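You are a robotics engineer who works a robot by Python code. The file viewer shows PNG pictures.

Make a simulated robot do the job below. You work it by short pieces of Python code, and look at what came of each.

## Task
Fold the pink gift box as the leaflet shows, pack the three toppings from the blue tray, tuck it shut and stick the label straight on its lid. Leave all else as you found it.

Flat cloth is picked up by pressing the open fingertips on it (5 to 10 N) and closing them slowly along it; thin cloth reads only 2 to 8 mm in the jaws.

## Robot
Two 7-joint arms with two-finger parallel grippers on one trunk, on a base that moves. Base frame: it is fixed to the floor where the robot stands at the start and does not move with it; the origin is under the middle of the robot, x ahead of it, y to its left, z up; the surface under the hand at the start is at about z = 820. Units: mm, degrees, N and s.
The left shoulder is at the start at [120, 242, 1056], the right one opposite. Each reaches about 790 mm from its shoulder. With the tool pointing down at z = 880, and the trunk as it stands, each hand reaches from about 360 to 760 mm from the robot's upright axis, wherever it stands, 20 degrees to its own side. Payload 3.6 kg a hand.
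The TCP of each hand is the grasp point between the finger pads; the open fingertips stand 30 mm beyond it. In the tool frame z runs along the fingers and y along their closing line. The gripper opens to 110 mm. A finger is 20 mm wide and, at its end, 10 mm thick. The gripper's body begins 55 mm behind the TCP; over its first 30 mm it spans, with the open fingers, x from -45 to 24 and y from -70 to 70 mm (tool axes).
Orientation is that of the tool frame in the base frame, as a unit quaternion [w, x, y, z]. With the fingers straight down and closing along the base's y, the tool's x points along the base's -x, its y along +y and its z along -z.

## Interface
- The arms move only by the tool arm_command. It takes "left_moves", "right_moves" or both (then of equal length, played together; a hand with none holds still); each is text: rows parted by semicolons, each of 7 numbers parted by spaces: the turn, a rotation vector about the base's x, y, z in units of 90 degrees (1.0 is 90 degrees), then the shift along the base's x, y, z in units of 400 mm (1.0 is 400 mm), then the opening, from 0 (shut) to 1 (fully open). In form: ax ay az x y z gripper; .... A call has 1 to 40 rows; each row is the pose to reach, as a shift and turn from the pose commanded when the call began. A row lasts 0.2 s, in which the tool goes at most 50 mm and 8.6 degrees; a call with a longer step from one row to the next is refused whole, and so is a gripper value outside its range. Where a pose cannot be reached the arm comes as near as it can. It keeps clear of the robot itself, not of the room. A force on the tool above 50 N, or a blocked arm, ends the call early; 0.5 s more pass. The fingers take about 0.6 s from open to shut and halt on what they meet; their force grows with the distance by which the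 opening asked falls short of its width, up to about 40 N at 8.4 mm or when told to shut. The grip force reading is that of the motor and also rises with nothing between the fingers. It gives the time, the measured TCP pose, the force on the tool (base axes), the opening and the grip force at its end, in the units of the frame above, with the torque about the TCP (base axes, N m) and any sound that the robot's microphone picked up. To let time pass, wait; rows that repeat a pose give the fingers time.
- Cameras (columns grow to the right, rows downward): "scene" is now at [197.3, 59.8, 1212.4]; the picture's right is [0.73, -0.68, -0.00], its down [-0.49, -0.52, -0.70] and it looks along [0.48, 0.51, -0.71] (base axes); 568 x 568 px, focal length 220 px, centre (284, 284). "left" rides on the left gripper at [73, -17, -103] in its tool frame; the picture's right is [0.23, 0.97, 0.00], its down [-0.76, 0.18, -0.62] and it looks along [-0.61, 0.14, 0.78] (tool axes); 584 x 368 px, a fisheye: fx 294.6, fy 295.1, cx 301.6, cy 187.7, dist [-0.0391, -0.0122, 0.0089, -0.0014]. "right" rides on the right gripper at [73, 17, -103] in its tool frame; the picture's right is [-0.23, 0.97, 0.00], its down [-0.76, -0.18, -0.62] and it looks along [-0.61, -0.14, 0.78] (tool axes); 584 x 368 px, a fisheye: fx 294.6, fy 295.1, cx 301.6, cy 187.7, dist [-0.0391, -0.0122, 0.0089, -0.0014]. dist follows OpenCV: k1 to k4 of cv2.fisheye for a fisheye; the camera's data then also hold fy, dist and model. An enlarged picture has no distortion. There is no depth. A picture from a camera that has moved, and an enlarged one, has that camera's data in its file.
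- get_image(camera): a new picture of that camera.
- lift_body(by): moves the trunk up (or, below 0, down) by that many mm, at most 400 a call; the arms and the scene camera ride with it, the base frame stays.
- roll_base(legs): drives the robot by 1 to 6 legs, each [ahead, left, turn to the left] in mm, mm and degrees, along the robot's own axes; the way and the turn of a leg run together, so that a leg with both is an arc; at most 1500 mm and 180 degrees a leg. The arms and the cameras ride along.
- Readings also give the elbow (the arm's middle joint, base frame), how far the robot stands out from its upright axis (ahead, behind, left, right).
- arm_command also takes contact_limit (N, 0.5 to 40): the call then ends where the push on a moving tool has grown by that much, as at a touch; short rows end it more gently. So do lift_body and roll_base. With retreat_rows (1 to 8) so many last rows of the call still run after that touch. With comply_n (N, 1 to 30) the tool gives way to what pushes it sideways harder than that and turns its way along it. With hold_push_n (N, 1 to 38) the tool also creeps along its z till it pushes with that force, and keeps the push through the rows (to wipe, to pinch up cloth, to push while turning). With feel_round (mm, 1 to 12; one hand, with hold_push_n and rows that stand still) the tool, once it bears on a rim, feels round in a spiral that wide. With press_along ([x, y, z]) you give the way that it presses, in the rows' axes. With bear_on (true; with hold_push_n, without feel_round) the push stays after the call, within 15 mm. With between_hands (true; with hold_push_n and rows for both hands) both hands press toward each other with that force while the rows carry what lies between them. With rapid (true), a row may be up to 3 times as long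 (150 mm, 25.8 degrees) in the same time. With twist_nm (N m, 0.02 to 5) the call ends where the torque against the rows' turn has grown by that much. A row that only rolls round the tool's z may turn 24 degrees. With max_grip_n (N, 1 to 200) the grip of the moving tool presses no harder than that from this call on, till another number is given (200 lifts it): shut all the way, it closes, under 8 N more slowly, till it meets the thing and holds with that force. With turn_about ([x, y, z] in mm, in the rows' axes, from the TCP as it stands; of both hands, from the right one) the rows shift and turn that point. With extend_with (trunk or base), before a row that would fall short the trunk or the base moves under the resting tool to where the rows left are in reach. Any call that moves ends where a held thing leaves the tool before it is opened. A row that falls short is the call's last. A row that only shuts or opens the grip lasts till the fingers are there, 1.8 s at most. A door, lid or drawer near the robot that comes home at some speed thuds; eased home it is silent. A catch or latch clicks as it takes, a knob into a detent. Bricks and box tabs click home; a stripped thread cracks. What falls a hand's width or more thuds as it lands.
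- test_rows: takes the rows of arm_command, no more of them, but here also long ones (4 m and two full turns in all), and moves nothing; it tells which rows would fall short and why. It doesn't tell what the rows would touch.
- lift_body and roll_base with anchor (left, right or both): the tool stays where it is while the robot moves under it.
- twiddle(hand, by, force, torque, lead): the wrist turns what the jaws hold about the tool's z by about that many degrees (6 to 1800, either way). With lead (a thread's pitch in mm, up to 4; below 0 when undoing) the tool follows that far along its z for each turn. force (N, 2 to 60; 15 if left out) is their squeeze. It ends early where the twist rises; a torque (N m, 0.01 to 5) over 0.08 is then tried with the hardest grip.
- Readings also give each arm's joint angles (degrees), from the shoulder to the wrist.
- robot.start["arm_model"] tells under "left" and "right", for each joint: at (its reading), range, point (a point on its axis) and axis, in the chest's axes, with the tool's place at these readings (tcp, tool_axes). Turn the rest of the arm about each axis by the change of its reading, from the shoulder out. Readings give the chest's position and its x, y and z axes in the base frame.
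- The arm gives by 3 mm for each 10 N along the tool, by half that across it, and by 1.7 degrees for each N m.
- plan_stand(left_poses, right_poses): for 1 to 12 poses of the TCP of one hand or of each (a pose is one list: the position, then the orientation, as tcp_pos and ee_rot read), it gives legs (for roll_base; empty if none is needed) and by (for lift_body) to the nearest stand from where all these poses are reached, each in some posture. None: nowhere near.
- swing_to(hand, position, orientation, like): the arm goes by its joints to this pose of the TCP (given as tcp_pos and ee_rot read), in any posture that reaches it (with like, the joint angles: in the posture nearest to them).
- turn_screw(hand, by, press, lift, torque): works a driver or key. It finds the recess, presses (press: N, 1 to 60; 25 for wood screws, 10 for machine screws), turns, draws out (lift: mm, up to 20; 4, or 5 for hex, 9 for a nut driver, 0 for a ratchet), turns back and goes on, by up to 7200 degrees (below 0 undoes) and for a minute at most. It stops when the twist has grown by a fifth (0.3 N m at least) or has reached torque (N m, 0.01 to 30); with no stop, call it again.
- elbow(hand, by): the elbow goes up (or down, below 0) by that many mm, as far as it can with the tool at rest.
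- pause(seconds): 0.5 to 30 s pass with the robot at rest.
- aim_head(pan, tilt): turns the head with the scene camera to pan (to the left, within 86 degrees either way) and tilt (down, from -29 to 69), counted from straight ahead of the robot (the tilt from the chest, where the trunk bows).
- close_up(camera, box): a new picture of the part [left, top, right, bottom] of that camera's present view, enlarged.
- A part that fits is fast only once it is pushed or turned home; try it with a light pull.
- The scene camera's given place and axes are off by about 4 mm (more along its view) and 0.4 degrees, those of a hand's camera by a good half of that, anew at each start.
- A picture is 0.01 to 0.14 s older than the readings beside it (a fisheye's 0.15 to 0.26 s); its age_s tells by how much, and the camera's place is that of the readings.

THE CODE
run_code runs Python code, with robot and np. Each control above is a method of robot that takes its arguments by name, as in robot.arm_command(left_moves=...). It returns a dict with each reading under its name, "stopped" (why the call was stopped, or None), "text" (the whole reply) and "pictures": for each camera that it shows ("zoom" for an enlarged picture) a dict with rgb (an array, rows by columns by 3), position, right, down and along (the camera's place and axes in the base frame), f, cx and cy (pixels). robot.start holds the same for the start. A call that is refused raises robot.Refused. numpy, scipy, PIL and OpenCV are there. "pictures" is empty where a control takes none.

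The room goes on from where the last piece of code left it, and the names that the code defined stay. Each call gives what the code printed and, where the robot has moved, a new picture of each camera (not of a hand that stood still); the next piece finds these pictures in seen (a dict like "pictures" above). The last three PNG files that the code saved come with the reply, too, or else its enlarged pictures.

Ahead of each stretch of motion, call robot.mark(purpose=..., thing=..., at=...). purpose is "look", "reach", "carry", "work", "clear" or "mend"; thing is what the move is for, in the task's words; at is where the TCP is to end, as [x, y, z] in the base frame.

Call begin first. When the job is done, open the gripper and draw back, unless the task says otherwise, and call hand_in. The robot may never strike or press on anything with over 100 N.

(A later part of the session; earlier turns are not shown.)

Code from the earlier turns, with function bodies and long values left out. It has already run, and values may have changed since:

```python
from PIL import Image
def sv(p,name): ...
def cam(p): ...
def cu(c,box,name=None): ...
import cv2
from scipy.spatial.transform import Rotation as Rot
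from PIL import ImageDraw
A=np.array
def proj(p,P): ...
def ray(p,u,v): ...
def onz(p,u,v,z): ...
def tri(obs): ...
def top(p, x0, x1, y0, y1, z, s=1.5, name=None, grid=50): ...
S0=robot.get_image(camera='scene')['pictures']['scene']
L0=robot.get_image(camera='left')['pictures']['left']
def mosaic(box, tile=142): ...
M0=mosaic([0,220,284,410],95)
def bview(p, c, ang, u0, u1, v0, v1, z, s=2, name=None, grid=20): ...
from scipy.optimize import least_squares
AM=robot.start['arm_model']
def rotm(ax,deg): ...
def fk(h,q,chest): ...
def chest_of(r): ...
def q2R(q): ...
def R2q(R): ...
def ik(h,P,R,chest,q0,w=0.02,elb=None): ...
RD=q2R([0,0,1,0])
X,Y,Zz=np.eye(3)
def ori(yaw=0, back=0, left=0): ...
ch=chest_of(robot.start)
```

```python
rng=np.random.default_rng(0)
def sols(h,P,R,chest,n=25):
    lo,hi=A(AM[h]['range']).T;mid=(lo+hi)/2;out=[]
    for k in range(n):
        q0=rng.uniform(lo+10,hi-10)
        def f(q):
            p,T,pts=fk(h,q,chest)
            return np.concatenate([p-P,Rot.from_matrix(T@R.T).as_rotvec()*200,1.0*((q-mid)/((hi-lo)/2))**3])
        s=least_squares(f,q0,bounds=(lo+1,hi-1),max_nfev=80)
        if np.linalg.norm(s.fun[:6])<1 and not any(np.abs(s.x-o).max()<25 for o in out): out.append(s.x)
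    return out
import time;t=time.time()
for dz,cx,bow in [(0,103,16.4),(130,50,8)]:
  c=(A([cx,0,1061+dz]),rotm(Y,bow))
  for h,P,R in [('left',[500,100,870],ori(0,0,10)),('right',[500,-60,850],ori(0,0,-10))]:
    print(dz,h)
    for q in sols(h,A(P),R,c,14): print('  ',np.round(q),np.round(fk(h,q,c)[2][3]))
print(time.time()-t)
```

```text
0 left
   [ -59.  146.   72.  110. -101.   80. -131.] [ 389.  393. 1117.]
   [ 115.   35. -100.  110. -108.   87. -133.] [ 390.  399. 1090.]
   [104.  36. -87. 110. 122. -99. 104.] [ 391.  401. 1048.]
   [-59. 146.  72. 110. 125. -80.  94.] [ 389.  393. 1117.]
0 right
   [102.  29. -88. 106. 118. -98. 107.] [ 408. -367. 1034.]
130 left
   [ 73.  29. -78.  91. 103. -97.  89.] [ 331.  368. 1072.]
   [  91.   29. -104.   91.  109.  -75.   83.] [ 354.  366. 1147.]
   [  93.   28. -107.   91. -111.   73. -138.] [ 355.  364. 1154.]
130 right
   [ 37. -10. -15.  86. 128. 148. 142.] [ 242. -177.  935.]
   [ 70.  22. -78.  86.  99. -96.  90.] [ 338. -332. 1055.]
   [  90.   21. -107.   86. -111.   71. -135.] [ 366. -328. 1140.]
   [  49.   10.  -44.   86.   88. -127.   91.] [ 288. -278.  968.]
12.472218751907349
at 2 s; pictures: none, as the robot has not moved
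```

```python
def unit(v): v=A(v,float);return v/np.linalg.norm(v)
def frame(zdir,xhint):
    z=unit(zdir);x=A(xhint,float);x=unit(x-z*(x@z));return np.stack([x,np.cross(z,x),z],1)
cx_,cy_=530,470
keys={'left':[([cx_+200,cy_+150,815],frame([0.5,-0.65,-0.57],[-1,0,0])),
 ([cx_+30,cy_+140,950],frame([0.1,-0.9,-0.4],[-1,0,0])),
 ([cx_-145,cy_+95,825],ori(0,35,0)),([cx_-60,cy_+95,900],ori()),
 ([cx_,cy_+290,810],ori(0,10,45)),([cx_,cy_+110,950],ori(0,10,0)),([cx_,cy_+110,870],ori(0,10,0)),([cx_+85,cy_+160,870],ori(0,0,35))],
 'right':[([cx_-10,cy_-50,850],ori(0,40,0)),([cx_+10,cy_-50,853],ori(0,0,0)),([590,300,850],ori(21,40,0)),([cx_,cy_-330,860],ori(0,10,-45)),([520,-170,850],ori(0,0,0))]}
for ry in [380]:
 for rx,dz,cx,bow in [(0,0,103,16.4),(0,60,80,13),(0,120,55,9)]:
  c=(A([rx+cx,ry,1061+dz]),rotm(Y,bow));print('---',ry,dz)
  for h in keys:
    for br in ([95,32,-90,100,115,-95,100],[100,32,-100,100,-110,85,-135]):
      print(h)
      for P,R in keys[h]:
        q,e=ik(h,A(P,float),R,c,br,w=0.03);print('   ',np.round(q).astype(int),round(e),np.round(fk(h,q,c)[2][3]))
```

```text
--- 380 0
left
    [ 75  39 -55  62 118 -57  30] 0 [351. 798. 935.]
    [ 72  61 -48  95 154 -78  46] 0 [274. 883. 976.]
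    [  98   43 -101  142   88 -117  141] 59 [ 365.  815. 1014.]
    [ 114   47  -93  119  132 -110  107] 0 [ 354.  830. 1086.]
    [ 75  75 -72  87 151 -75  19] 0 [ 216.  917. 1009.]
    [ 117   47  -88  111  128 -112  102] 0 [ 353.  828. 1101.]
    [ 106   47  -89  114  114 -105   99] 0 [ 354.  832. 1054.]
    [ 89  48 -67  76 138 -98  55] 0 [343. 836. 999.]
left
    [  79   42  -65   68  -90   49 -170] 14 [347. 813. 951.]
    [  58   52  -25   98  -90   89 -170] 13 [276. 860. 923.]
    [ 112   40 -115  142 -162  105 -104] 59 [ 378.  802. 1067.]
    [ 122   46 -102  119 -113  102 -140] 0 [ 351.  828. 1112.]
    [  56   78  -50  103  -90   64 -170] 56 [ 192.  922. 1001.]
    [ 127   46 -101  111 -116  102 -147] 0 [ 345.  826. 1136.]
    [ 118   46 -104  114 -122   93 -140] 0 [ 354.  828. 1096.]
    [ 101   53  -87   86  -90   80 -170] 27 [ 332.  853. 1038.]
right
    [ 103    6  -98  108   83 -114  142] 0 [ 434.  135. 1033.]
    [ 107    3  -93   78  124 -106  108] 0 [ 435.  151. 1056.]
    [ 100   28  -94  111   73 -100   98] 0 [ 409.   18. 1021.]
    [ 80  69 -69 107 131 -65  48] 0 [ 250. -143. 1003.]
    [  98   75  -81   78  123 -109   38] 0 [ 231. -155. 1043.]
right
    [ 114    3 -108  108 -158  100  -98] 0 [ 433.  149. 1090.]
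    [ 113    2 -101   78 -111   97 -136] 0 [ 433.  154. 1084.]
    [ 115   25 -111  111 -156   86 -127] 0 [ 414.   31. 1088.]
    [  91   70  -82  107  -79   60 -168] 0 [ 252. -144. 1023.]
    [ 145   73 -145   95 -116   79 -170] 70 [ 222. -154. 1105.]
--- 380 60
left
    [ 71  28 -54  41 124 -58  12] 0 [351. 749. 982.]
    [ 63  55 -47  86 151 -80  39] 0 [ 264.  864. 1005.]
    [  78   50 -102  142   58 -109  133] 19 [ 298.  842. 1017.]
    [ 102   45  -94  114  120 -104  102] 0 [ 339.  822. 1110.]
    [ 61  66 -62  75 147 -76  14] 0 [ 220.  896. 1025.]
    [ 105   45  -89  108  117 -106   96] 0 [ 339.  822. 1127.]
    [ 95  45 -91 107 103 -97  93] 0 [ 339.  821. 1084.]
    [ 81  42 -67  65 134 -94  45] 0 [ 335.  811. 1035.]
left
    [  73   37  -67   60  -90   42 -170] 32 [335. 786. 993.]
    [  53   51  -31   95  -90   80 -170] 30 [251. 856. 975.]
    [ 125   24 -145  142 -162   78  -69] 32 [ 377.  736. 1206.]
    [ 112   44 -106  114 -116   94 -139] 0 [ 341.  818. 1146.]
    [  61   73  -66   96  -90   56 -170] 64 [ 195.  912. 1047.]
    [ 117   44 -105  108 -119   93 -144] 0 [ 337.  819. 1170.]
    [ 108   43 -107  107 -125   85 -139] 0 [ 345.  816. 1129.]
    [  93   49  -90   80  -90   72 -170] 36 [ 323.  837. 1078.]
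right
    [  91    6 -100  101   70 -106  135] 0 [ 404.  135. 1046.]
    [  96    1  -94   69  116 -101  100] 0 [ 408.  164. 1076.]
    [ 92  26 -99 103  62 -89  94] 0 [ 386.   29. 1057.]
    [ 69  63 -68  98 128 -62  40] 0 [ 243. -126. 1032.]
    [ 89  69 -84  69 117 -98  30] 0 [ 235. -142. 1085.]
right
    [ 104    2 -113  101 -162   93  -96] 0 [ 412.  154. 1110.]
    [ 102    0 -104   69 -113   92 -139] 0 [ 410.  169. 1107.]
    [ 103   23 -113  103 -161   80 -125] 0 [ 397.   42. 1107.]
    [  66   62  -64  100  -90   63 -170] 6 [ 240. -126. 1026.]
    [ 130   67 -145   88 -109   66 -170] 59 [ 232. -142. 1158.]
--- 380 120
left
    [ 72  15 -60  11 140 -57 -10] 20 [ 354.  680. 1050.]
    [ 56  47 -46  73 149 -84  31] 0 [ 256.  835. 1038.]
    [  68   50 -105  134   42  -97  127] 0 [ 260.  843. 1058.]
    [ 90  42 -95 106 111 -98  94] 0 [ 322.  809. 1138.]
    [ 52  53 -55  57 142 -81   9] 0 [ 227.  858. 1040.]
    [ 94  42 -91 101 107 -98  89] 0 [ 323.  811. 1157.]
    [ 86  41 -94  97  95 -88  86] 0 [ 323.  803. 1118.]
    [ 75  33 -67  47 132 -92  32] 0 [ 331.  768. 1074.]
left
    [  67   30  -69   49  -90   35 -170] 55 [ 321.  753. 1036.]
    [  50   50  -39   90  -90   72 -170] 48 [ 232.  848. 1029.]
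    [ 111   24 -145  130 -162   72  -73] 42 [ 363.  736. 1218.]
    [ 101   40 -109  106 -118   86 -139] 0 [ 330.  802. 1179.]
    [  60   66  -75   87  -90   48 -170] 74 [ 198.  895. 1087.]
    [ 106   41 -108  101 -120   85 -143] 0 [ 327.  805. 1202.]
    [  97   39 -109   97 -125   76 -139] 0 [ 334.  796. 1159.]
    [  84   44  -92   72  -90   65 -170] 49 [ 312.  815. 1115.]
right
    [  82    4 -104   90   60  -94  128] 0 [ 371.  144. 1078.]
    [ 85  -4 -95  54 109 -95  88] 0 [ 373.  191. 1102.]
    [  85   22 -104   91   54  -77   91] 0 [ 363.   50. 1096.]
    [ 58  54 -65  86 127 -62  31] 0 [ 236. -100. 1055.]
    [ 79  60 -85  55 115 -89  21] 0 [ 246. -116. 1118.]
right
    [  94   -1 -120   90 -162   83  -92] 0 [ 383.  169. 1139.]
    [  91   -5 -106   54 -113   87 -145] 0 [ 378.  195. 1127.]
    [  93   19 -117   91 -162   70 -122] 0 [ 375.   64. 1135.]
    [  62   57  -71   92  -90   55 -170] 19 [ 235. -108. 1070.]
    [ 114   59 -145   78 -100   54 -170] 55 [ 247. -122. 1201.]
at 2 s; pictures: none, as the robot has not moved
```

```python
d=ray(L0,575,275);o=A(L0['position']);print(o+d*(1070-o[1])/d[1])
cu('left',[470,180,584,330],'a.png')
Sx=robot.start['pictures']['scene']
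Image.fromarray(Sx['rgb'][:330,:330]).resize((990,990),Image.BICUBIC).save('b.png')
for uv in [(20,195),(100,200),(230,10)]:
    d=ray(Sx,*uv);o=A(Sx['position']);print(o+d*(1070-o[1])/d[1])
```

```text
[ 455.48884336 1070.          968.8910758 ]
[  67.89225475 1070.          934.10306638]
[ 241.7506345  1070.          864.91638506]
[ 887.99815761 1070.         1338.71881125]
at 2 s; pictures: a.png, b.png
```

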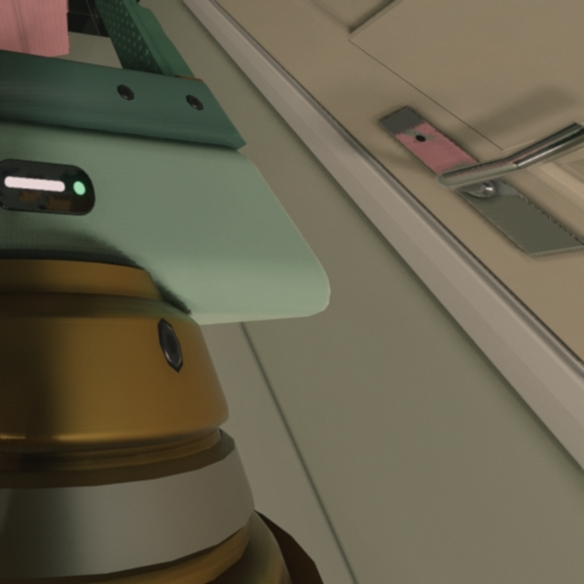

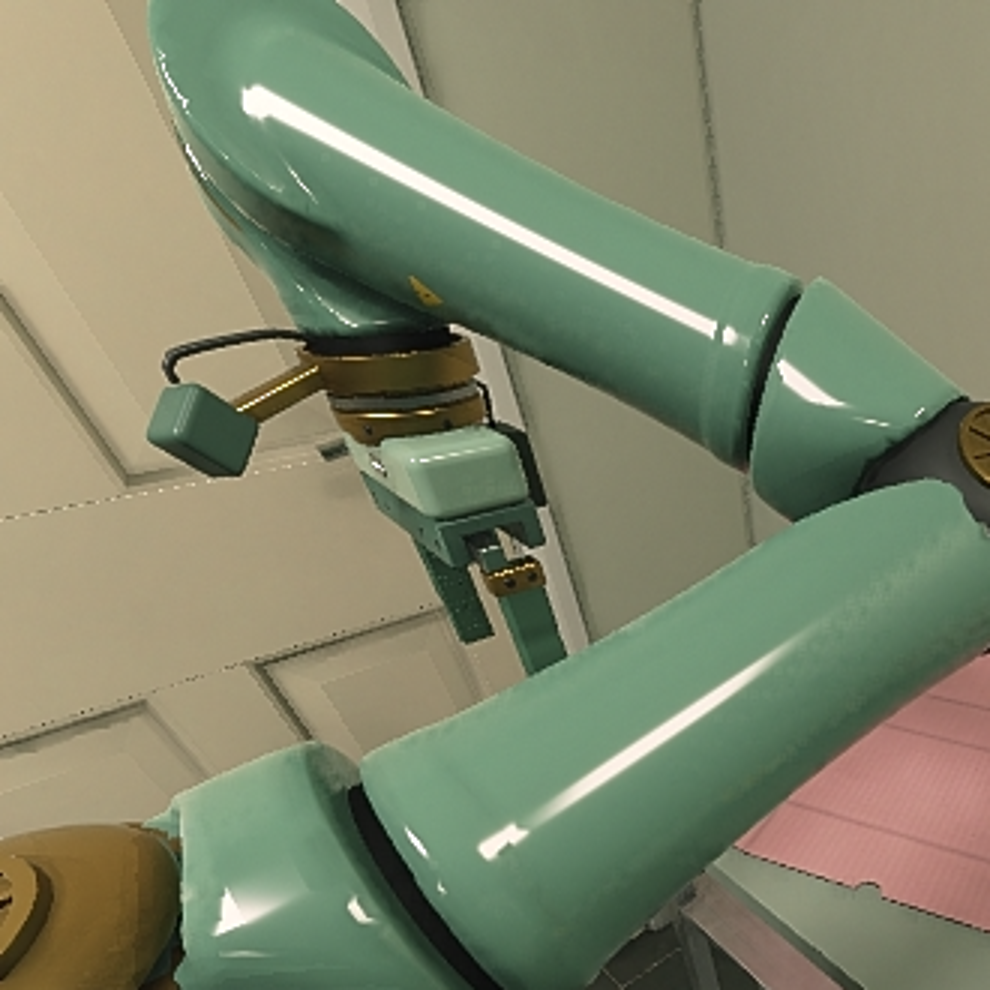

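```python
c=(A([80,0,1111.]),rotm(Y,13))
BR=[95,32,-90,100,115,-95,100]
RL=frame([0.45,-0.55,-0.7],[-1,0,0])
tg={'left':(A([600,330,960.]),RL),'right':(A([570,-75,950.]),ori(21.5,35,0))}
tg['right']=(tg['right'][0],rotm(Zz,21.5)@ori(0,35,0))
QT={}
for h in tg:
    q1,e=ik(h,*tg[h],c,BR,w=0.03);q0=A(robot.start[h+'_joint angles']);QT[h]=q1
    print(h,np.round(q1),e)
    for s in np.linspace(0,1,9):
        p,T,pts=fk(h,q0+(q1-q0)*s,c);print('  ',np.round(p+30*T[:,2]),np.round(pts[3]),np.round(pts[5]))
# leaflet top corners
for uv in [(254,170),(417,169),(259,287),(408,284)]:
    print(np.round(tri([(S0,*uv),(S0,uv[0]+1e-3,uv[1])])[0]) if 0 else np.round(onz(S0,*uv,820)),np.round(ray(S0,*uv),3))
print(np.round(tri([(S0,254,170),(Sx,529,162)])[0]))
```

```text
left [ 84.  68. -67.  92. 124. -65.  44.] 0.040253961376592005
   [ 285.  467. 1064.] [ 403.  230. 1182.] [ 273.  467. 1284.]
   [ 198.  546. 1146.] [ 404.  275. 1168.] [ 256.  456. 1338.]
   [ 129.  576. 1290.] [ 399.  319. 1152.] [ 261.  426. 1382.]
   [ 129.  524. 1462.] [ 388.  360. 1134.] [ 292.  388. 1406.]
   [ 232.  404. 1584.] [ 370.  398. 1117.] [ 345.  353. 1402.]
   [ 416.  275. 1577.] [ 347.  433. 1101.] [ 411.  334. 1365.]
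   [ 594.  206. 1421.] [ 317.  466. 1087.] [ 473.  340. 1295.]
   [ 673.  227. 1175.] [ 281.  495. 1076.] [ 513.  375. 1200.]
   [614. 313. 939.] [ 239.  520. 1070.] [ 514.  435. 1093.]
right [ 98.  33. -85. 110.  84. -89.  84.] 0.015638431666361887
   [ 544. -355. 1105.] [ 292. -467. 1207.] [ 531. -355. 1324.]
   [ 572. -260. 1086.] [ 306. -458. 1197.] [ 540. -319. 1296.]
   [ 577. -144. 1099.] [ 320. -449. 1185.] [ 543. -283. 1266.]
   [ 575.  -51. 1147.] [ 332. -440. 1172.] [ 541. -250. 1236.]
   [ 596.   -7. 1199.] [ 344. -430. 1157.] [ 535. -218. 1206.]
   [ 641.   -4. 1204.] [ 354. -420. 1141.] [ 524. -189. 1178.]
   [ 678.  -21. 1138.] [ 363. -410. 1124.] [ 509. -161. 1151.]
   [ 661.  -42. 1027.] [ 370. -399. 1106.] [ 490. -137. 1127.]
   [586. -69. 925.] [ 375. -388. 1087.] [ 469. -115. 1106.]
[2010.  224.  820.] [ 0.968  0.122 -0.217]
[2042. -991.  820.] [ 0.862 -0.471 -0.19 ]
[690.  70. 820.] [ 0.752  0.114 -0.649]
[ 704. -349.  820.] [ 0.668 -0.49  -0.56 ]
[ 833.   76. 1083.]
at 2 s; pictures: none, as the robot has not moved
```

```python
LAST={}
def st(r,full=False):
    LAST.update({k:v for k,v in r.items() if k not in('pictures','text')})
    t=r['text'].split('\n')
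    keep=[l for l in t if not any(l.startswith(k) for k in ['trunk travel','stands out','chest','head pan','left_elbow','right_elbow','robot x'])] if not full else t
    print(' | '.join(keep))
    return r
def pose(h): return A(LAST[h+'_tcp_pos'],float),q2R(LAST[h+'_ee_rot'])
robot.mark(purpose="reach",thing="pink gift box",at=[600,330,960])
r=st(robot.lift_body(by=50),True)
for h in ['left','right']:
    robot.mark(purpose="reach",thing="pink gift box",at=tg[h][0].tolist())
    try:
        r=st(robot.swing_to(hand=h,position=tg[h][0].tolist(),orientation=R2q(tg[h][1]),like=QT[h].tolist()))
    except robot.Refused as e: print(h,'refused',e)
```

```text
time_s: 2.8 | left_tcp_pos: [304.9, 466.4, 1081.7] | left_ee_rot: [-0.003, 0.0, 1.0, 0.0] | left_force: [-0.1, -0.9, 0.4] | left_ft_torque: [-0.02, 0.05, 0.01] | left_opening: 110.2 | left_gripper_force: 0.0 | left_joint angles: [111.5, -8.9, 62.2, 121.0, 11.6, 141.4, 6.7] | left_elbow: [410.1, 218.7, 1162.3] | right_tcp_pos: [566.8, -355.4, 1106.4] | right_ee_rot: [-0.003, -0.001, 1.0, 0.002] | right_force: [-0.1, 0.0, 0.4] | right_ft_torque: [-0.03, 0.0, -0.01] | right_opening: 110.1 | right_gripper_force: 0.1 | right_joint angles: [126.4, 47.9, -91.3, 73.4, -134.3, 141.8, 151.9] | right_elbow: [314.3, -453.8, 1193.7] | trunk travel left (down, up): [-225.0, 538.0] | robot x, y, heading: [-1.9, 1.3, 0.1] | stands out: [623.0, 271.0, 537.0, 516.0] | chest position: [83.3, -0.1, 1109.6] | chest axes: [[0.9738, 0.0, -0.2275], [0.0, 1.0, 0.0001], [0.2275, -0.0001, 0.9738]] | head pan, tilt: [0.1, 40.0]
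time_s: 8.9 | left_tcp_pos: [599.5, 330.1, 961.1] | left_ee_rot: [0.219, -0.075, 0.919, -0.32] | left_force: [-0.2, 0.6, 0.1] | left_ft_torque: [0.0, -0.02, -0.05] | left_opening: 110.2 | left_gripper_force: 0.2 | left_joint angles: [80.4, 67.3, -62.9, 92.4, 123.8, -66.7, 44.3] | right_tcp_pos: [565.6, -356.5, 1107.5] | right_ee_rot: [-0.002, -0.001, 1.0, 0.002] | right_force: [-0.5, -1.0, -0.4] | right_ft_torque: [0.0, -0.03, -0.03] | right_opening: 110.1 | right_gripper_force: 0.0 | right_joint angles: [125.6, 47.8, -91.0, 73.4, -134.3, 141.3, 152.4]
time_s: 14.2 | left_tcp_pos: [599.6, 330.2, 960.6] | left_ee_rot: [0.219, -0.075, 0.919, -0.32] | left_force: [0.2, -0.2, -0.4] | left_ft_torque: [0.03, 0.01, 0.01] | left_opening: 110.2 | left_gripper_force: 0.1 | left_joint angles: [81.0, 67.5, -63.4, 92.7, 123.9, -66.6, 44.4] | right_tcp_pos: [570.9, -75.8, 949.6] | right_ee_rot: [0.297, -0.179, 0.936, 0.057] | right_force: [-0.8, 0.1, -0.8] | right_ft_torque: [0.03, 0.0, 0.0] | right_opening: 110.1 | right_gripper_force: 0.0 | right_joint angles: [98.2, 33.5, -84.5, 111.0, 83.8, -88.8, 84.8]
at 14 s; pictures: scene, right, left
```

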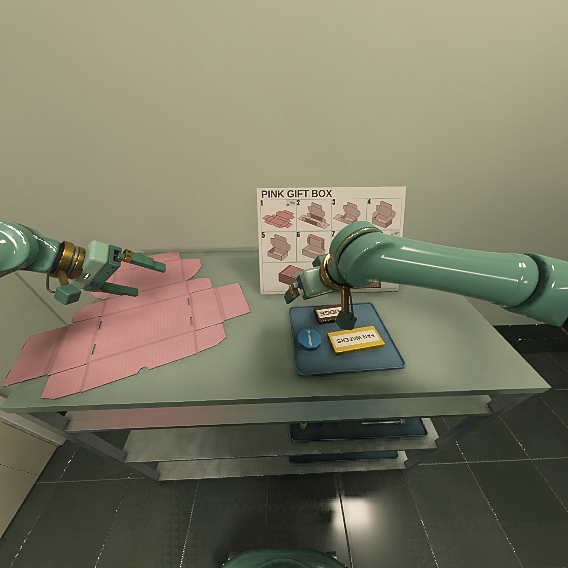

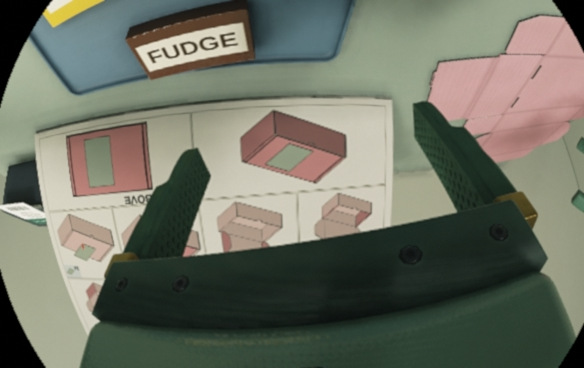

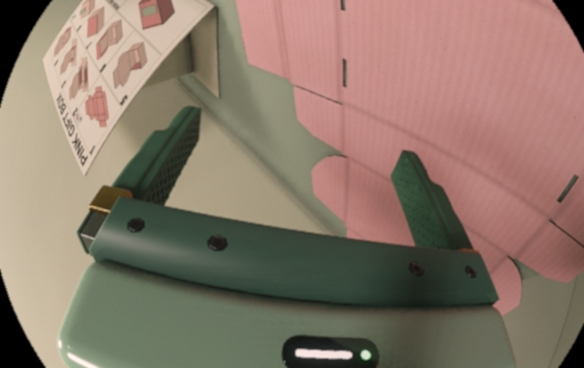

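```python
S1=robot.get_image(camera='scene')['pictures']['scene']
M1=mosaic([0,240,190,430],95)
T1=cu('scene',[280,280,420,420])
L1=seen['left'];R1=seen['right']
top(M1,330,960,50,680,822,1.5,'a.png')
print(cam(S1))
robot.mark(purpose="reach",thing="pink gift box",at=[570,300,950])
r=st(robot.roll_base(legs=[[0,375,0]]),True)
```

```text
{'position': [200.9, 0.3, 1270.9], 'right': [0.0017, -1.0, 0.0001], 'down': [-0.6432, -0.0011, -0.7657], 'along': [0.7657, 0.0012, -0.6432], 'f': 220.1, 'cx': 284.0, 'cy': 284.0, 'age_s': 0.043}
time_s: 17.2 | left_tcp_pos: [601.3, 713.0, 960.6] | left_ee_rot: [0.22, -0.073, 0.919, -0.32] | left_force: [0.4, -0.3, 1.5] | left_ft_torque: [-0.01, 0.02, -0.02] | left_opening: 110.2 | left_gripper_force: 0.0 | left_joint angles: [81.0, 67.5, -63.4, 92.7, 123.9, -66.6, 44.4] | left_elbow: [238.5, 907.6, 1065.8] | right_tcp_pos: [570.3, 309.2, 950.2] | right_ee_rot: [0.298, -0.177, 0.937, 0.056] | right_force: [-1.0, 0.3, -0.6] | right_ft_torque: [0.02, 0.0, 0.02] | right_opening: 110.1 | right_gripper_force: 0.0 | right_joint angles: [98.3, 33.5, -84.5, 111.1, 83.8, -88.9, 84.9] | right_elbow: [373.4, -6.7, 1083.0] | trunk travel left (down, up): [-224.0, 539.0] | robot x, y, heading: [-2.0, 383.3, -0.5] | stands out: [623.0, 271.0, 588.0, 451.0] | chest position: [82.8, 386.6, 1109.8] | chest axes: [[0.9744, -0.0031, -0.225], [0.0031, 1.0, -0.0005], [0.225, -0.0002, 0.9744]] | head pan, tilt: [0.1, 40.0]
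at 17 s; pictures: scene, right, left, a.png
```

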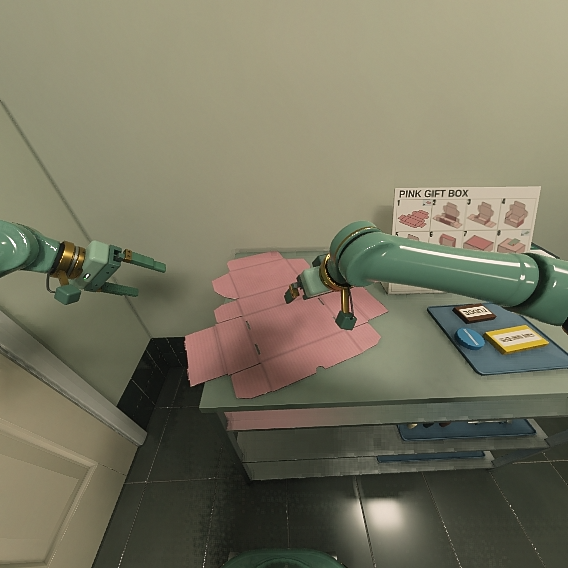

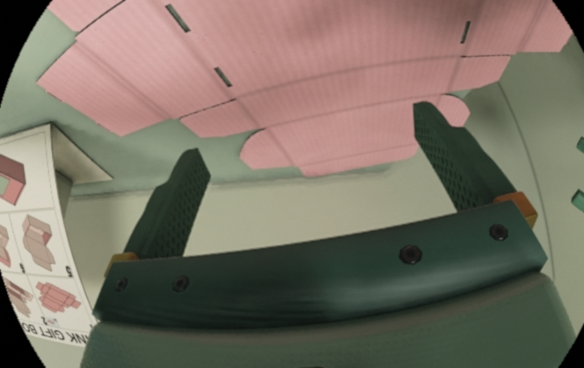

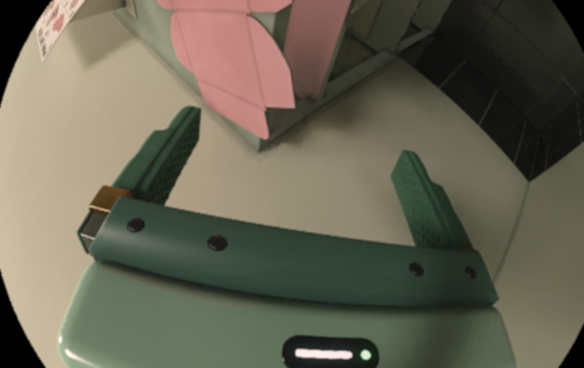

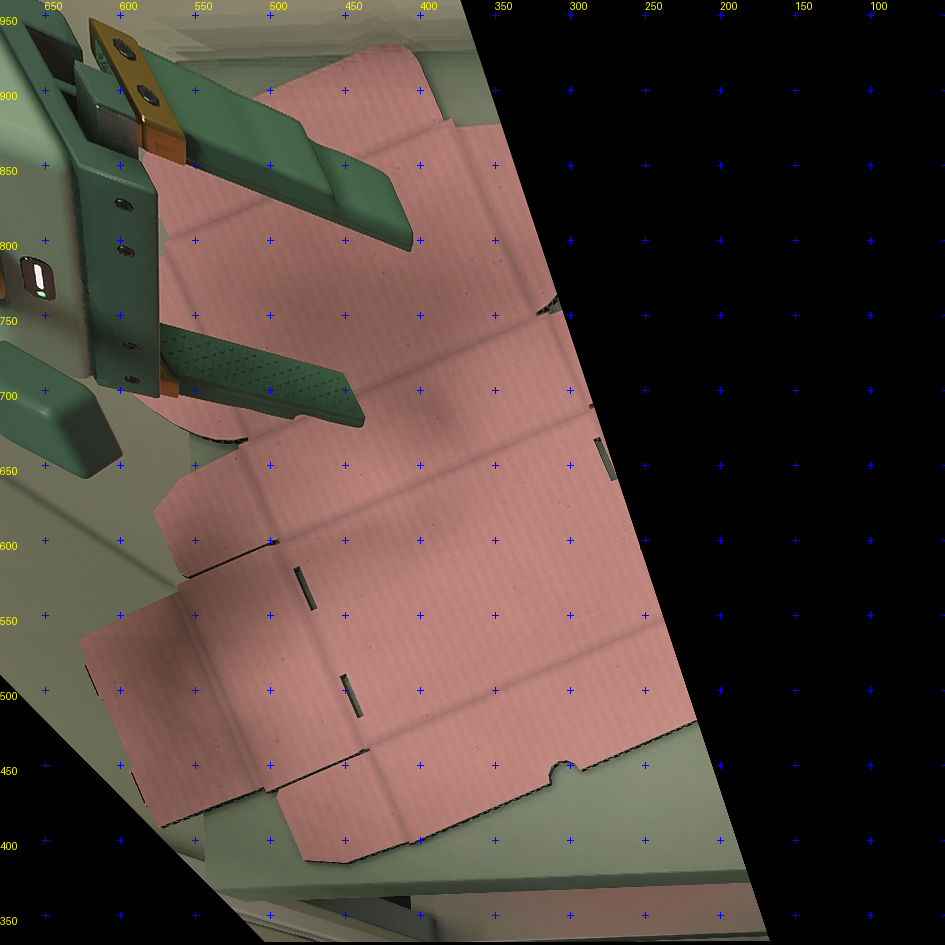

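```python
M2=mosaic([170,235,400,425],95)
R2=robot.get_image(camera='right')['pictures']['right']
bview(M2,[575,361],23.2,-200,290,-200,380,823,2,'a.png')
bview(R2,[575,361],23.2,-200,290,-200,380,823,2,'b.png')
bview(L1,[575,361],23.2,-200,290,-200,380,823,2,'c.png')
```

```text
at 17 s; pictures: a.png, b.png, c.png
```

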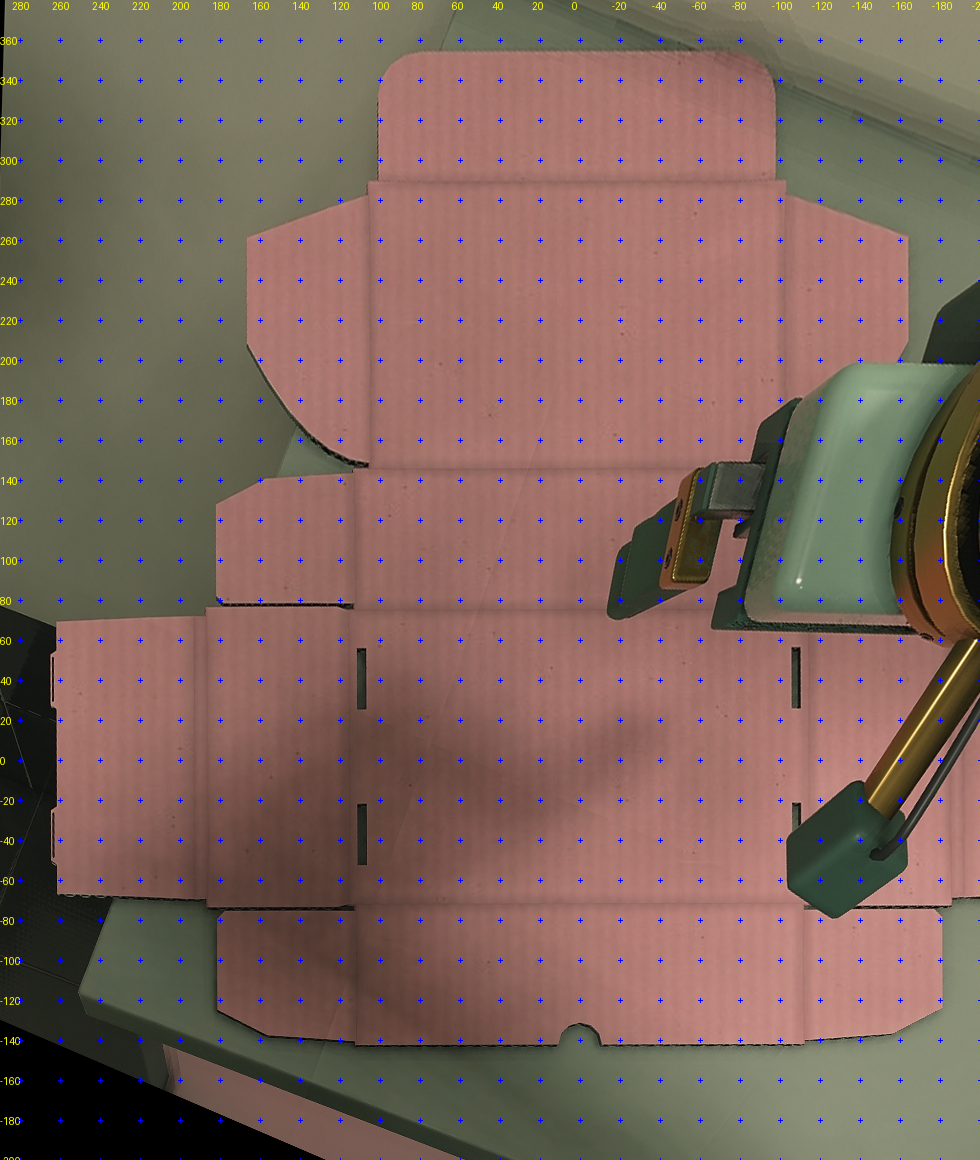

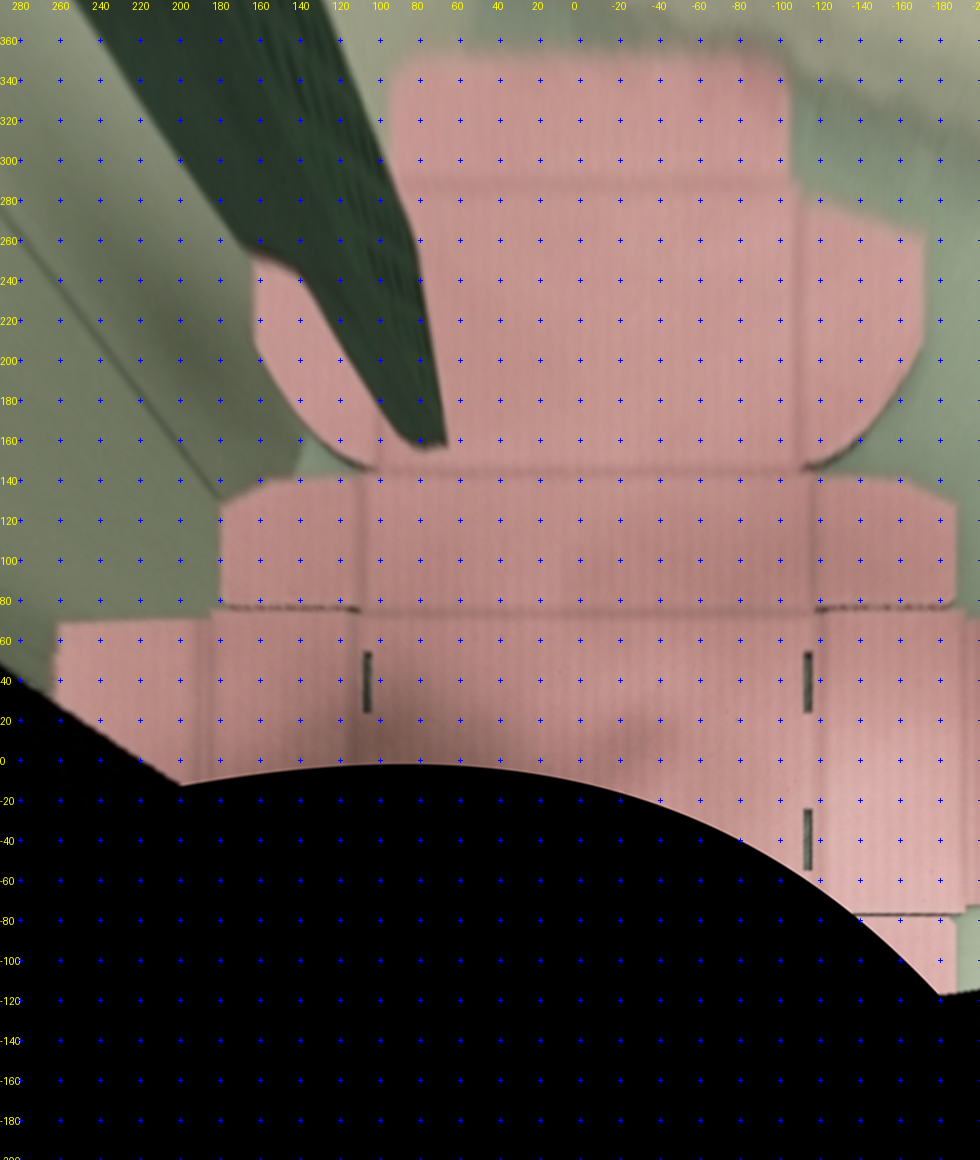

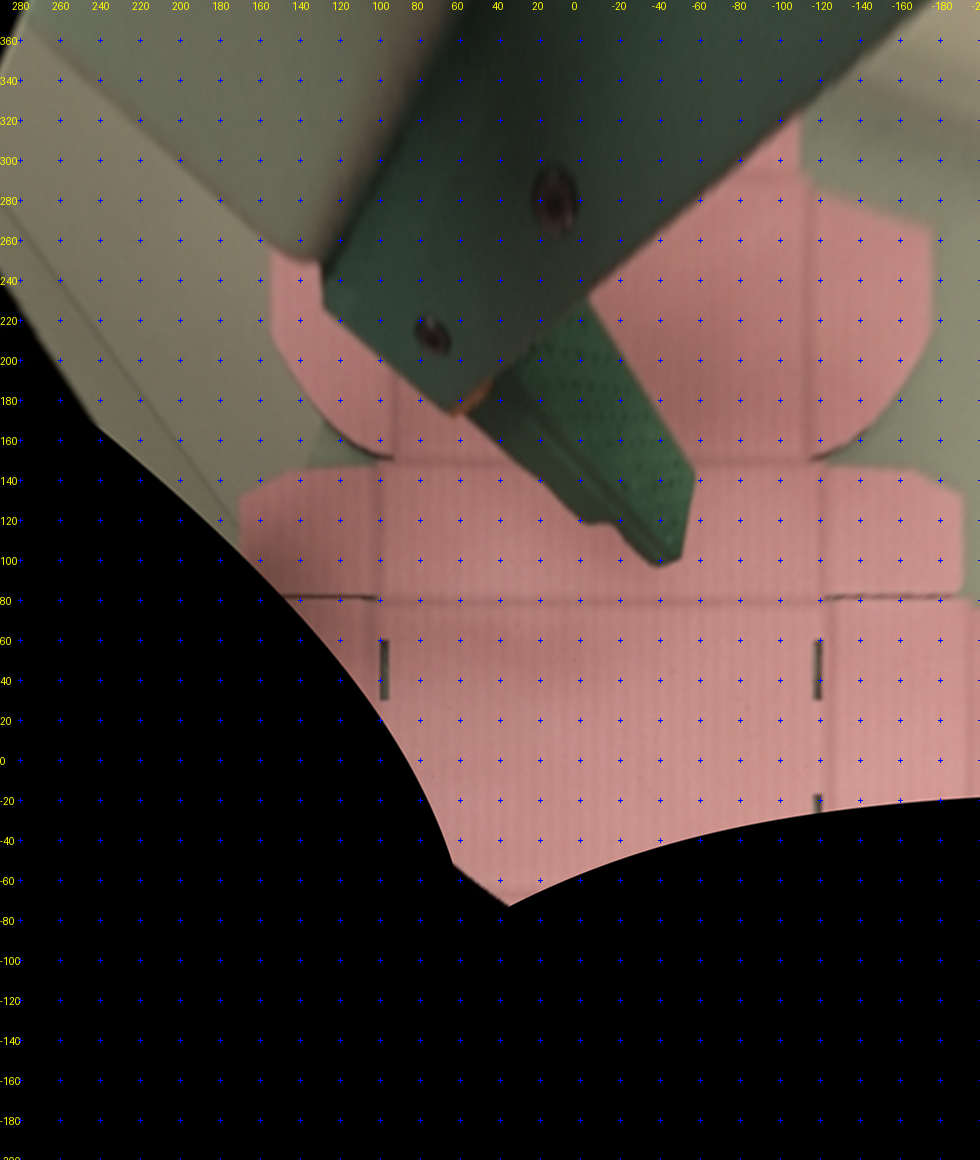

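```python
def zoom_at(c,P,half,p0=None):
    p0=p0 or robot.get_image(camera=c)['pictures'][c]
    u,v=proj(p0,P)[0];H,W=p0['rgb'].shape[:2]
    u=float(np.clip(u,half,W-half));v=float(np.clip(v,half,H-half))
    return cu(c,[int(u-half),int(v-half),int(u-half)+2*half,int(v-half)+2*half])
def draw(p,polys,name,col=(255,255,0),up=1):
    I=Image.fromarray(p['rgb'])
    if up!=1:I=I.resize((I.width*up,I.height*up),Image.BICUBIC)
    d=ImageDraw.Draw(I)
    for Q in polys:
        uv=proj(p,Q)*up;d.line([tuple(x) for x in uv]+[tuple(uv[0])],fill=col)
    I.save(name)
def padpolys(h):
    P,R=pose(h);o=LAST[h+'_opening']/2
    return [[P+R@A(x) for x in [(-10,s*o,30),(10,s*o,30),(10,s*o,0),(-10,s*o,0)]] for s in(1,-1)]
Sg=robot.get_image(camera='scene')['pictures']['scene']
ZL=zoom_at('scene',pose('left')[0],32,Sg);draw(ZL,padpolys('left'),'a.png',up=2)
ZR=zoom_at('scene',pose('right')[0],32,Sg);draw(ZR,padpolys('right'),'b.png',up=2)
for Zq,h in((ZL,'left'),(ZR,'right')):
    for Q in padpolys(h): print(h,np.round(proj(Zq,Q)*2).tolist())
Lg=robot.get_image(camera='left')['pictures']['left']
draw(Lg,padpolys('left'),'c1.png',up=2);draw(R2,padpolys('right'),'c2.png',up=2)
Image.fromarray(np.vstack([A(Image.open('c1.png'))[100:600],A(Image.open('c2.png'))[100:600]])).save('c.png')
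import os;os.remove('c1.png');os.remove('c2.png')
```

```text
left [[594.0, 766.0], [591.0, 888.0], [352.0, 841.0], [359.0, 714.0]]
left [[1037.0, 373.0], [1042.0, 499.0], [803.0, 427.0], [802.0, 297.0]]
right [[82.0, 673.0], [130.0, 820.0], [193.0, 769.0], [141.0, 614.0]]
right [[825.0, 474.0], [876.0, 611.0], [976.0, 552.0], [921.0, 408.0]]
at 17 s; pictures: a.png, b.png, c.png
```

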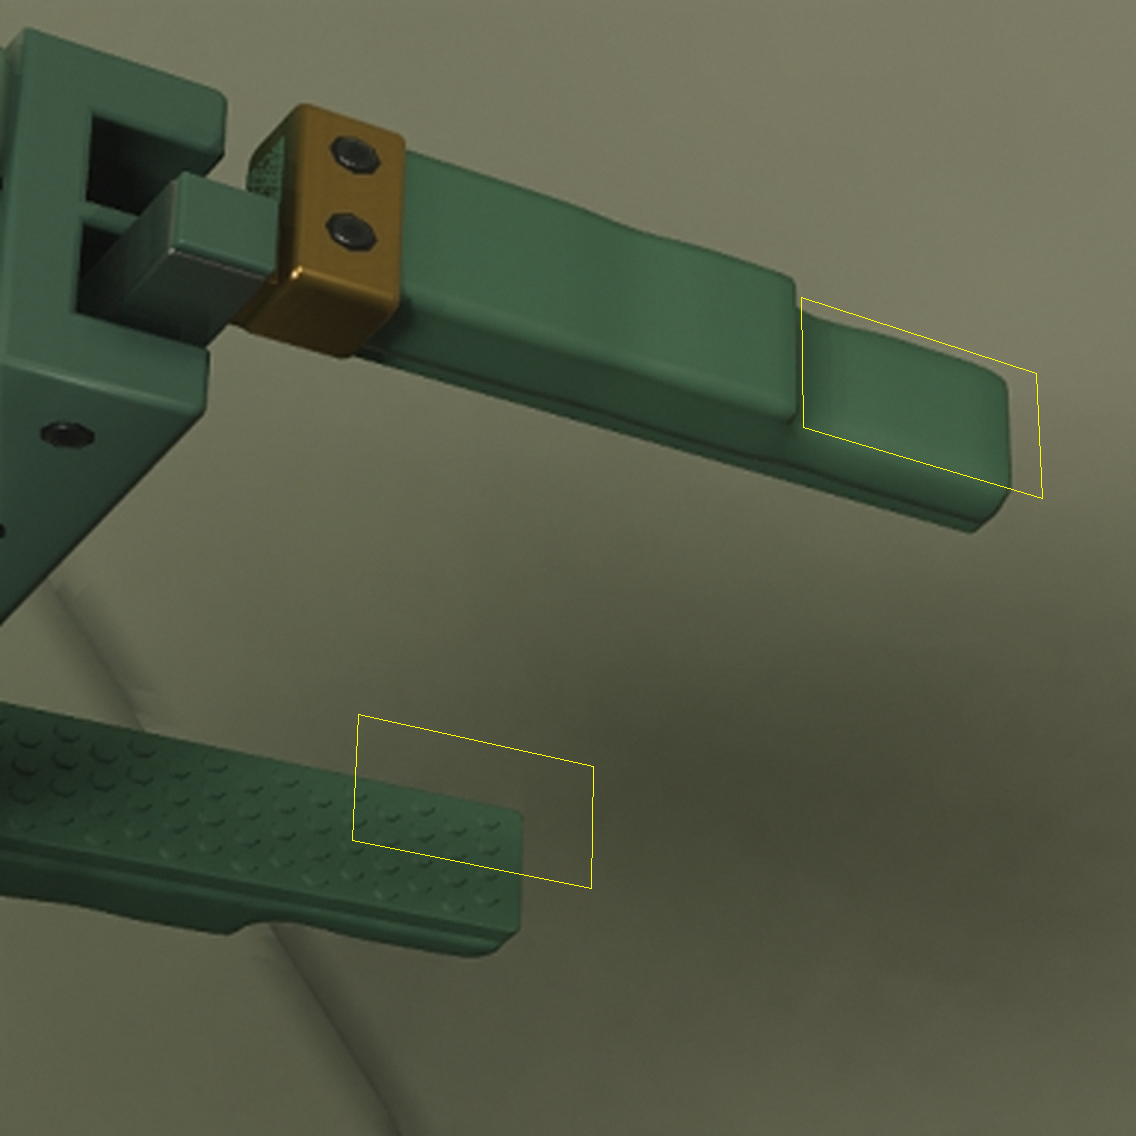

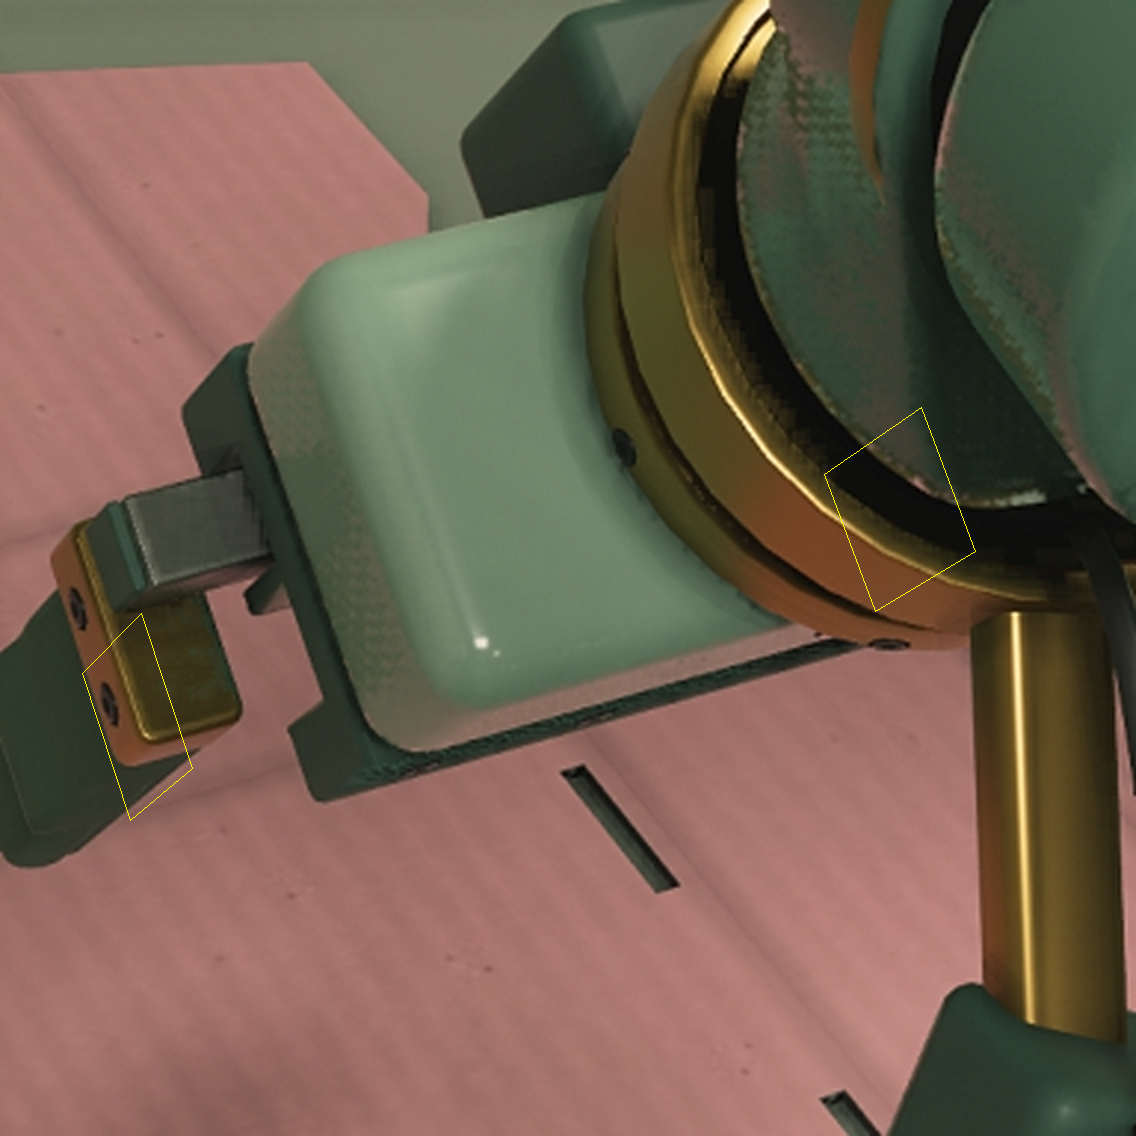

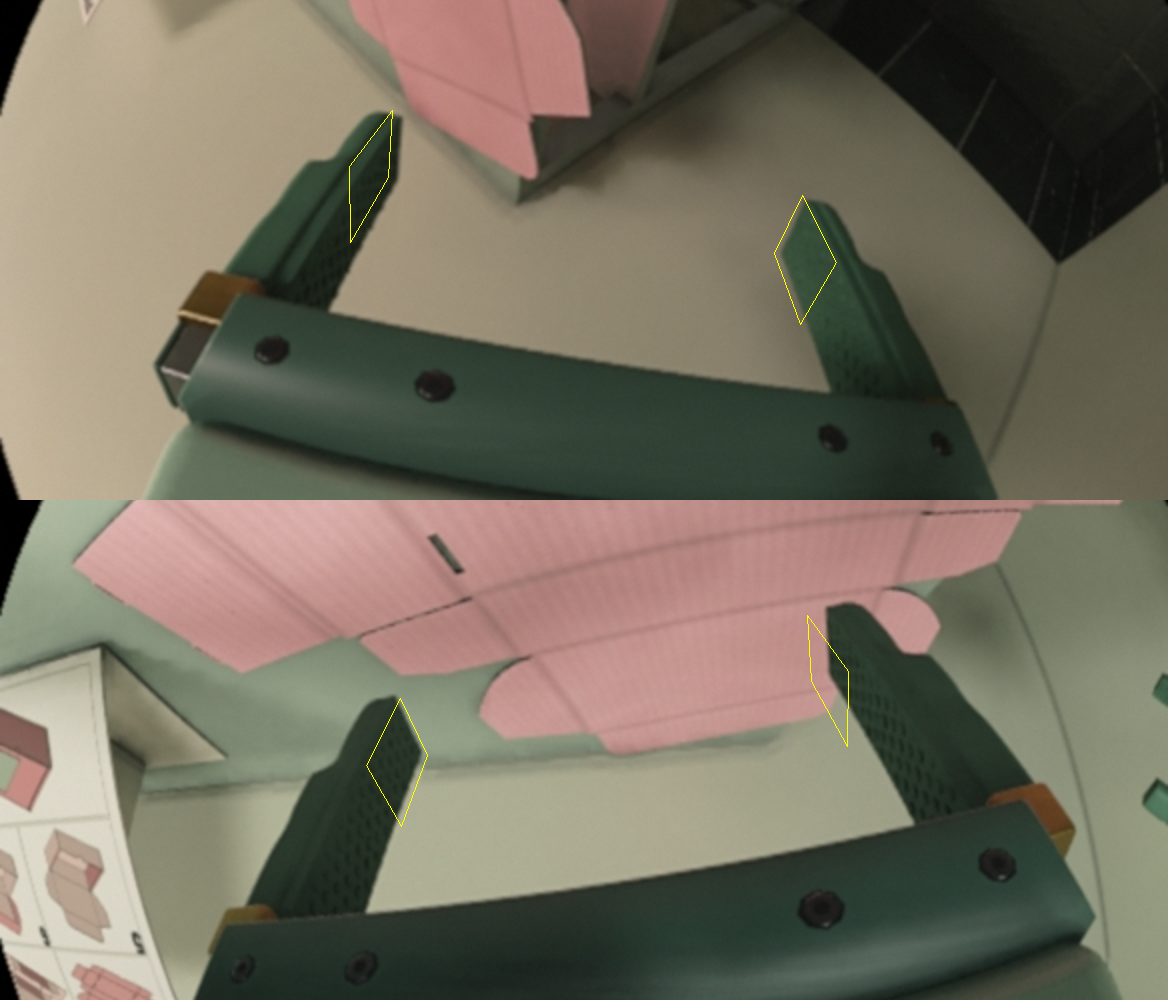

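```python
def corr(p,d):
    q=dict(p);B=np.stack([A(p['right']),A(p['down']),A(p['along'])],1)
    q['position']=A(p['position'])+B@d[:3];B2=B@Rot.from_rotvec(np.radians(d[3:6])).as_matrix()
    q['right'],q['down'],q['along']=B2.T;return q
def bpt(u,v,c=(575,361),ang=23.2,z=823):
    ca,sa=np.cos(np.radians(ang)),np.sin(np.radians(ang));return A([c[0]+v*ca-u*sa,c[1]+v*sa+u*ca,z])
OBS=[] # cam, pic, name or 3d, uv, sigma_mm
def addv(c,p,s,u1,feats):
    for n,(px,py) in feats.items():
        P=bpt(u1-px/s,380-py/s);OBS.append((c,p,n,proj(p,P)[0],0.8 if c=='scene' else 1.2))
addv('scene',M0,2.4,220,dict(sLB=(269,821.5),sLF=(269.5,1008.5),sRB=(791,820),sRF=(791.5,1007),fR=(926,291),lR=(779,224),eRB=(965,610),eRF=(966,1220),eLF=(95,1219)))
addv('scene',M2,2,290,dict(sLB=(361.5,678.5),sLF=(362,834),sRB=(796,677.5),fR=(908,237),lR=(786,180),eLB=(216,504),eLF=(217,1010),eRF=(943,1007),iLB=(57,622),iLF=(57,894)))
addv('right',R2,2,290,dict(sLB=(367,682),sRB=(808,682),sRF=(808,839),fR=(924,236),eLB=(220,503),eRB=(957,504),iLB=(57,623)))
addv('left',L1,2,290,dict(sLB=(384.5,670),sRB=(818,670),fR=(932,228),eRB=(963,495),eLB=(240,497)))
for n,(px,py) in dict(sLF=(492,710),eLF=(441,886),iLF=(287,852)).items():
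    OBS.append(('left',L0,n,proj(L0,[950-py/1.6,750-px/1.6,822])[0],1.5))
pl=padpolys('left');pr=padpolys('right')
for P,uv in [(pl[0][0],(523,812)),(pl[0][1],(519,933)),(pl[1][1],(973,534))]: OBS.append(('scene',ZL,P,A(uv)/2,0.7))
for P,uv in [(pl[1][1],(402,217)),(pl[1][0],(398,284)),(pl[0][1],(807,302)),(pl[0][0],(782,354))]: OBS.append(('left',Lg,P,A(uv)/2,0.6))
for P,uv in [(pr[1][1],(394,297)),(pr[1][0],(422,350)),(pr[0][1],(826,206)),(pr[0][0],(829,270))]: OBS.append(('right',R2,P,A(uv)/2,0.6))
def BA(zprior=(823,5)):
    names=sorted({o[2] for o in OBS if isinstance(o[2],str)});ci={'scene':0,'left':6,'right':12}
    x0=np.zeros(19+2*len(names));x0[18]=823
    for i,n in enumerate(names):
        o=[o for o in OBS if isinstance(o[2],str) and o[2]==n][0];x0[19+2*i:21+2*i]=onz(o[1],*o[3],823)[:2]
    def f(x):
        e=[]
        for c,p,n,uv,sg in OBS:
            P=np.r_[x[19+2*names.index(n):21+2*names.index(n)],x[18]] if isinstance(n,str) else n
            q=corr(p,x[ci[c]:ci[c]+6]);e+=list((proj(q,P)[0]-uv)/p['f']*np.linalg.norm(P-q['position'])/sg)
        e+=list(x[:6]/[4,4,7,.4,.4,.4])+list(x[6:12]/[2.5,2.5,4,.25,.25,.25])+list(x[12:18]/[2.5,2.5,4,.25,.25,.25])+[(x[18]-zprior[0])/zprior[1]]
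        return A(e)
    s=least_squares(f,x0,loss='soft_l1',f_scale=2)
    print(np.round(s.x[:18].reshape(3,6),2),s.x[18],np.round(np.abs(s.fun).max(),1),np.round(np.std(s.fun),2))
    return {c:s.x[i:i+6] for c,i in ci.items()},{n:s.x[19+2*i:21+2*i] for i,n in enumerate(names)},s
CAL,FP,s=BA()
print({k:np.round(v,1).tolist() for k,v in FP.items()})
print((FP['sLB']+FP['sLF']+FP['sRB']+FP['sRF'])/4,np.linalg.norm(FP['sLB']-FP['sRB']),np.degrees(np.arctan2(*(FP['sRB']-FP['sLB'])*[1,-1])))
print(np.round(s.fun,1))
```

```text
[[ 3.67 -3.59  2.07  0.1   0.36  0.23]
 [-3.06 -1.25 -2.07 -0.1   0.29  0.34]
 [-0.7   0.55  8.64 -0.03 -0.36 -0.11]] 822.3507944019235 2.3 0.65
{'eLB': [629.6, 572.6], 'eLF': [395.2, 473.4], 'eRB': [772.5, 236.7], 'eRF': [537.3, 137.5], 'fR': [889.5, 303.6], 'iLB': [543.8, 623.2], 'iLF': [417.5, 570.1], 'lR': [891.7, 371.4], 'sLB': [577.0, 470.9], 'sLF': [505.0, 440.5], 'sRB': [662.5, 269.7], 'sRF': [590.8, 239.7]}
[583.82526635 355.21789447] 218.65791040080092 23.009545303126984
[ 0.   0.1 -0.2 -0.1  0.1  0.2 -0.5 -0.3  0.1  0.2  0.1  0.1  0.2  0.
 -0.1 -0.9 -0.1  0.2  0.2 -0.1  0.1 -0.2  0.  -0.2 -0.2 -0.2 -0.1  0.
 -0.1 -0.1  0.2 -0.4  0.1  0.8  0.  -0.1  0.   0.1 -0.6 -0.1 -1.2  0.
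 -0.9  0.  -0.4  0.2  0.2 -0.1 -0.5 -0.2  0.2 -0.   0.6  0.7  1.5  0.7
  0.6 -0.1  0.7  0.4 -0.1 -0.2 -0.3 -0.1  0.1  0.   0.   0.3  0.  -0.7
  0.4 -0.1 -0.2  1.4 -0.2 -0.3 -0.2 -0.4 -0.2 -1.2 -1.2  0.9  0.9 -2.3
  1.2  0.9 -0.2 -0.8 -0.2  2.2  0.9 -0.9  0.3  0.3  0.9  0.6 -1.2 -0.5
 -0.5 -0.4  1.2  1.3 -0.3  0.2  2.2 -0.1 -1.4 -0.4 -0.1]
at 17 s; pictures: none, as the robot has not moved
```

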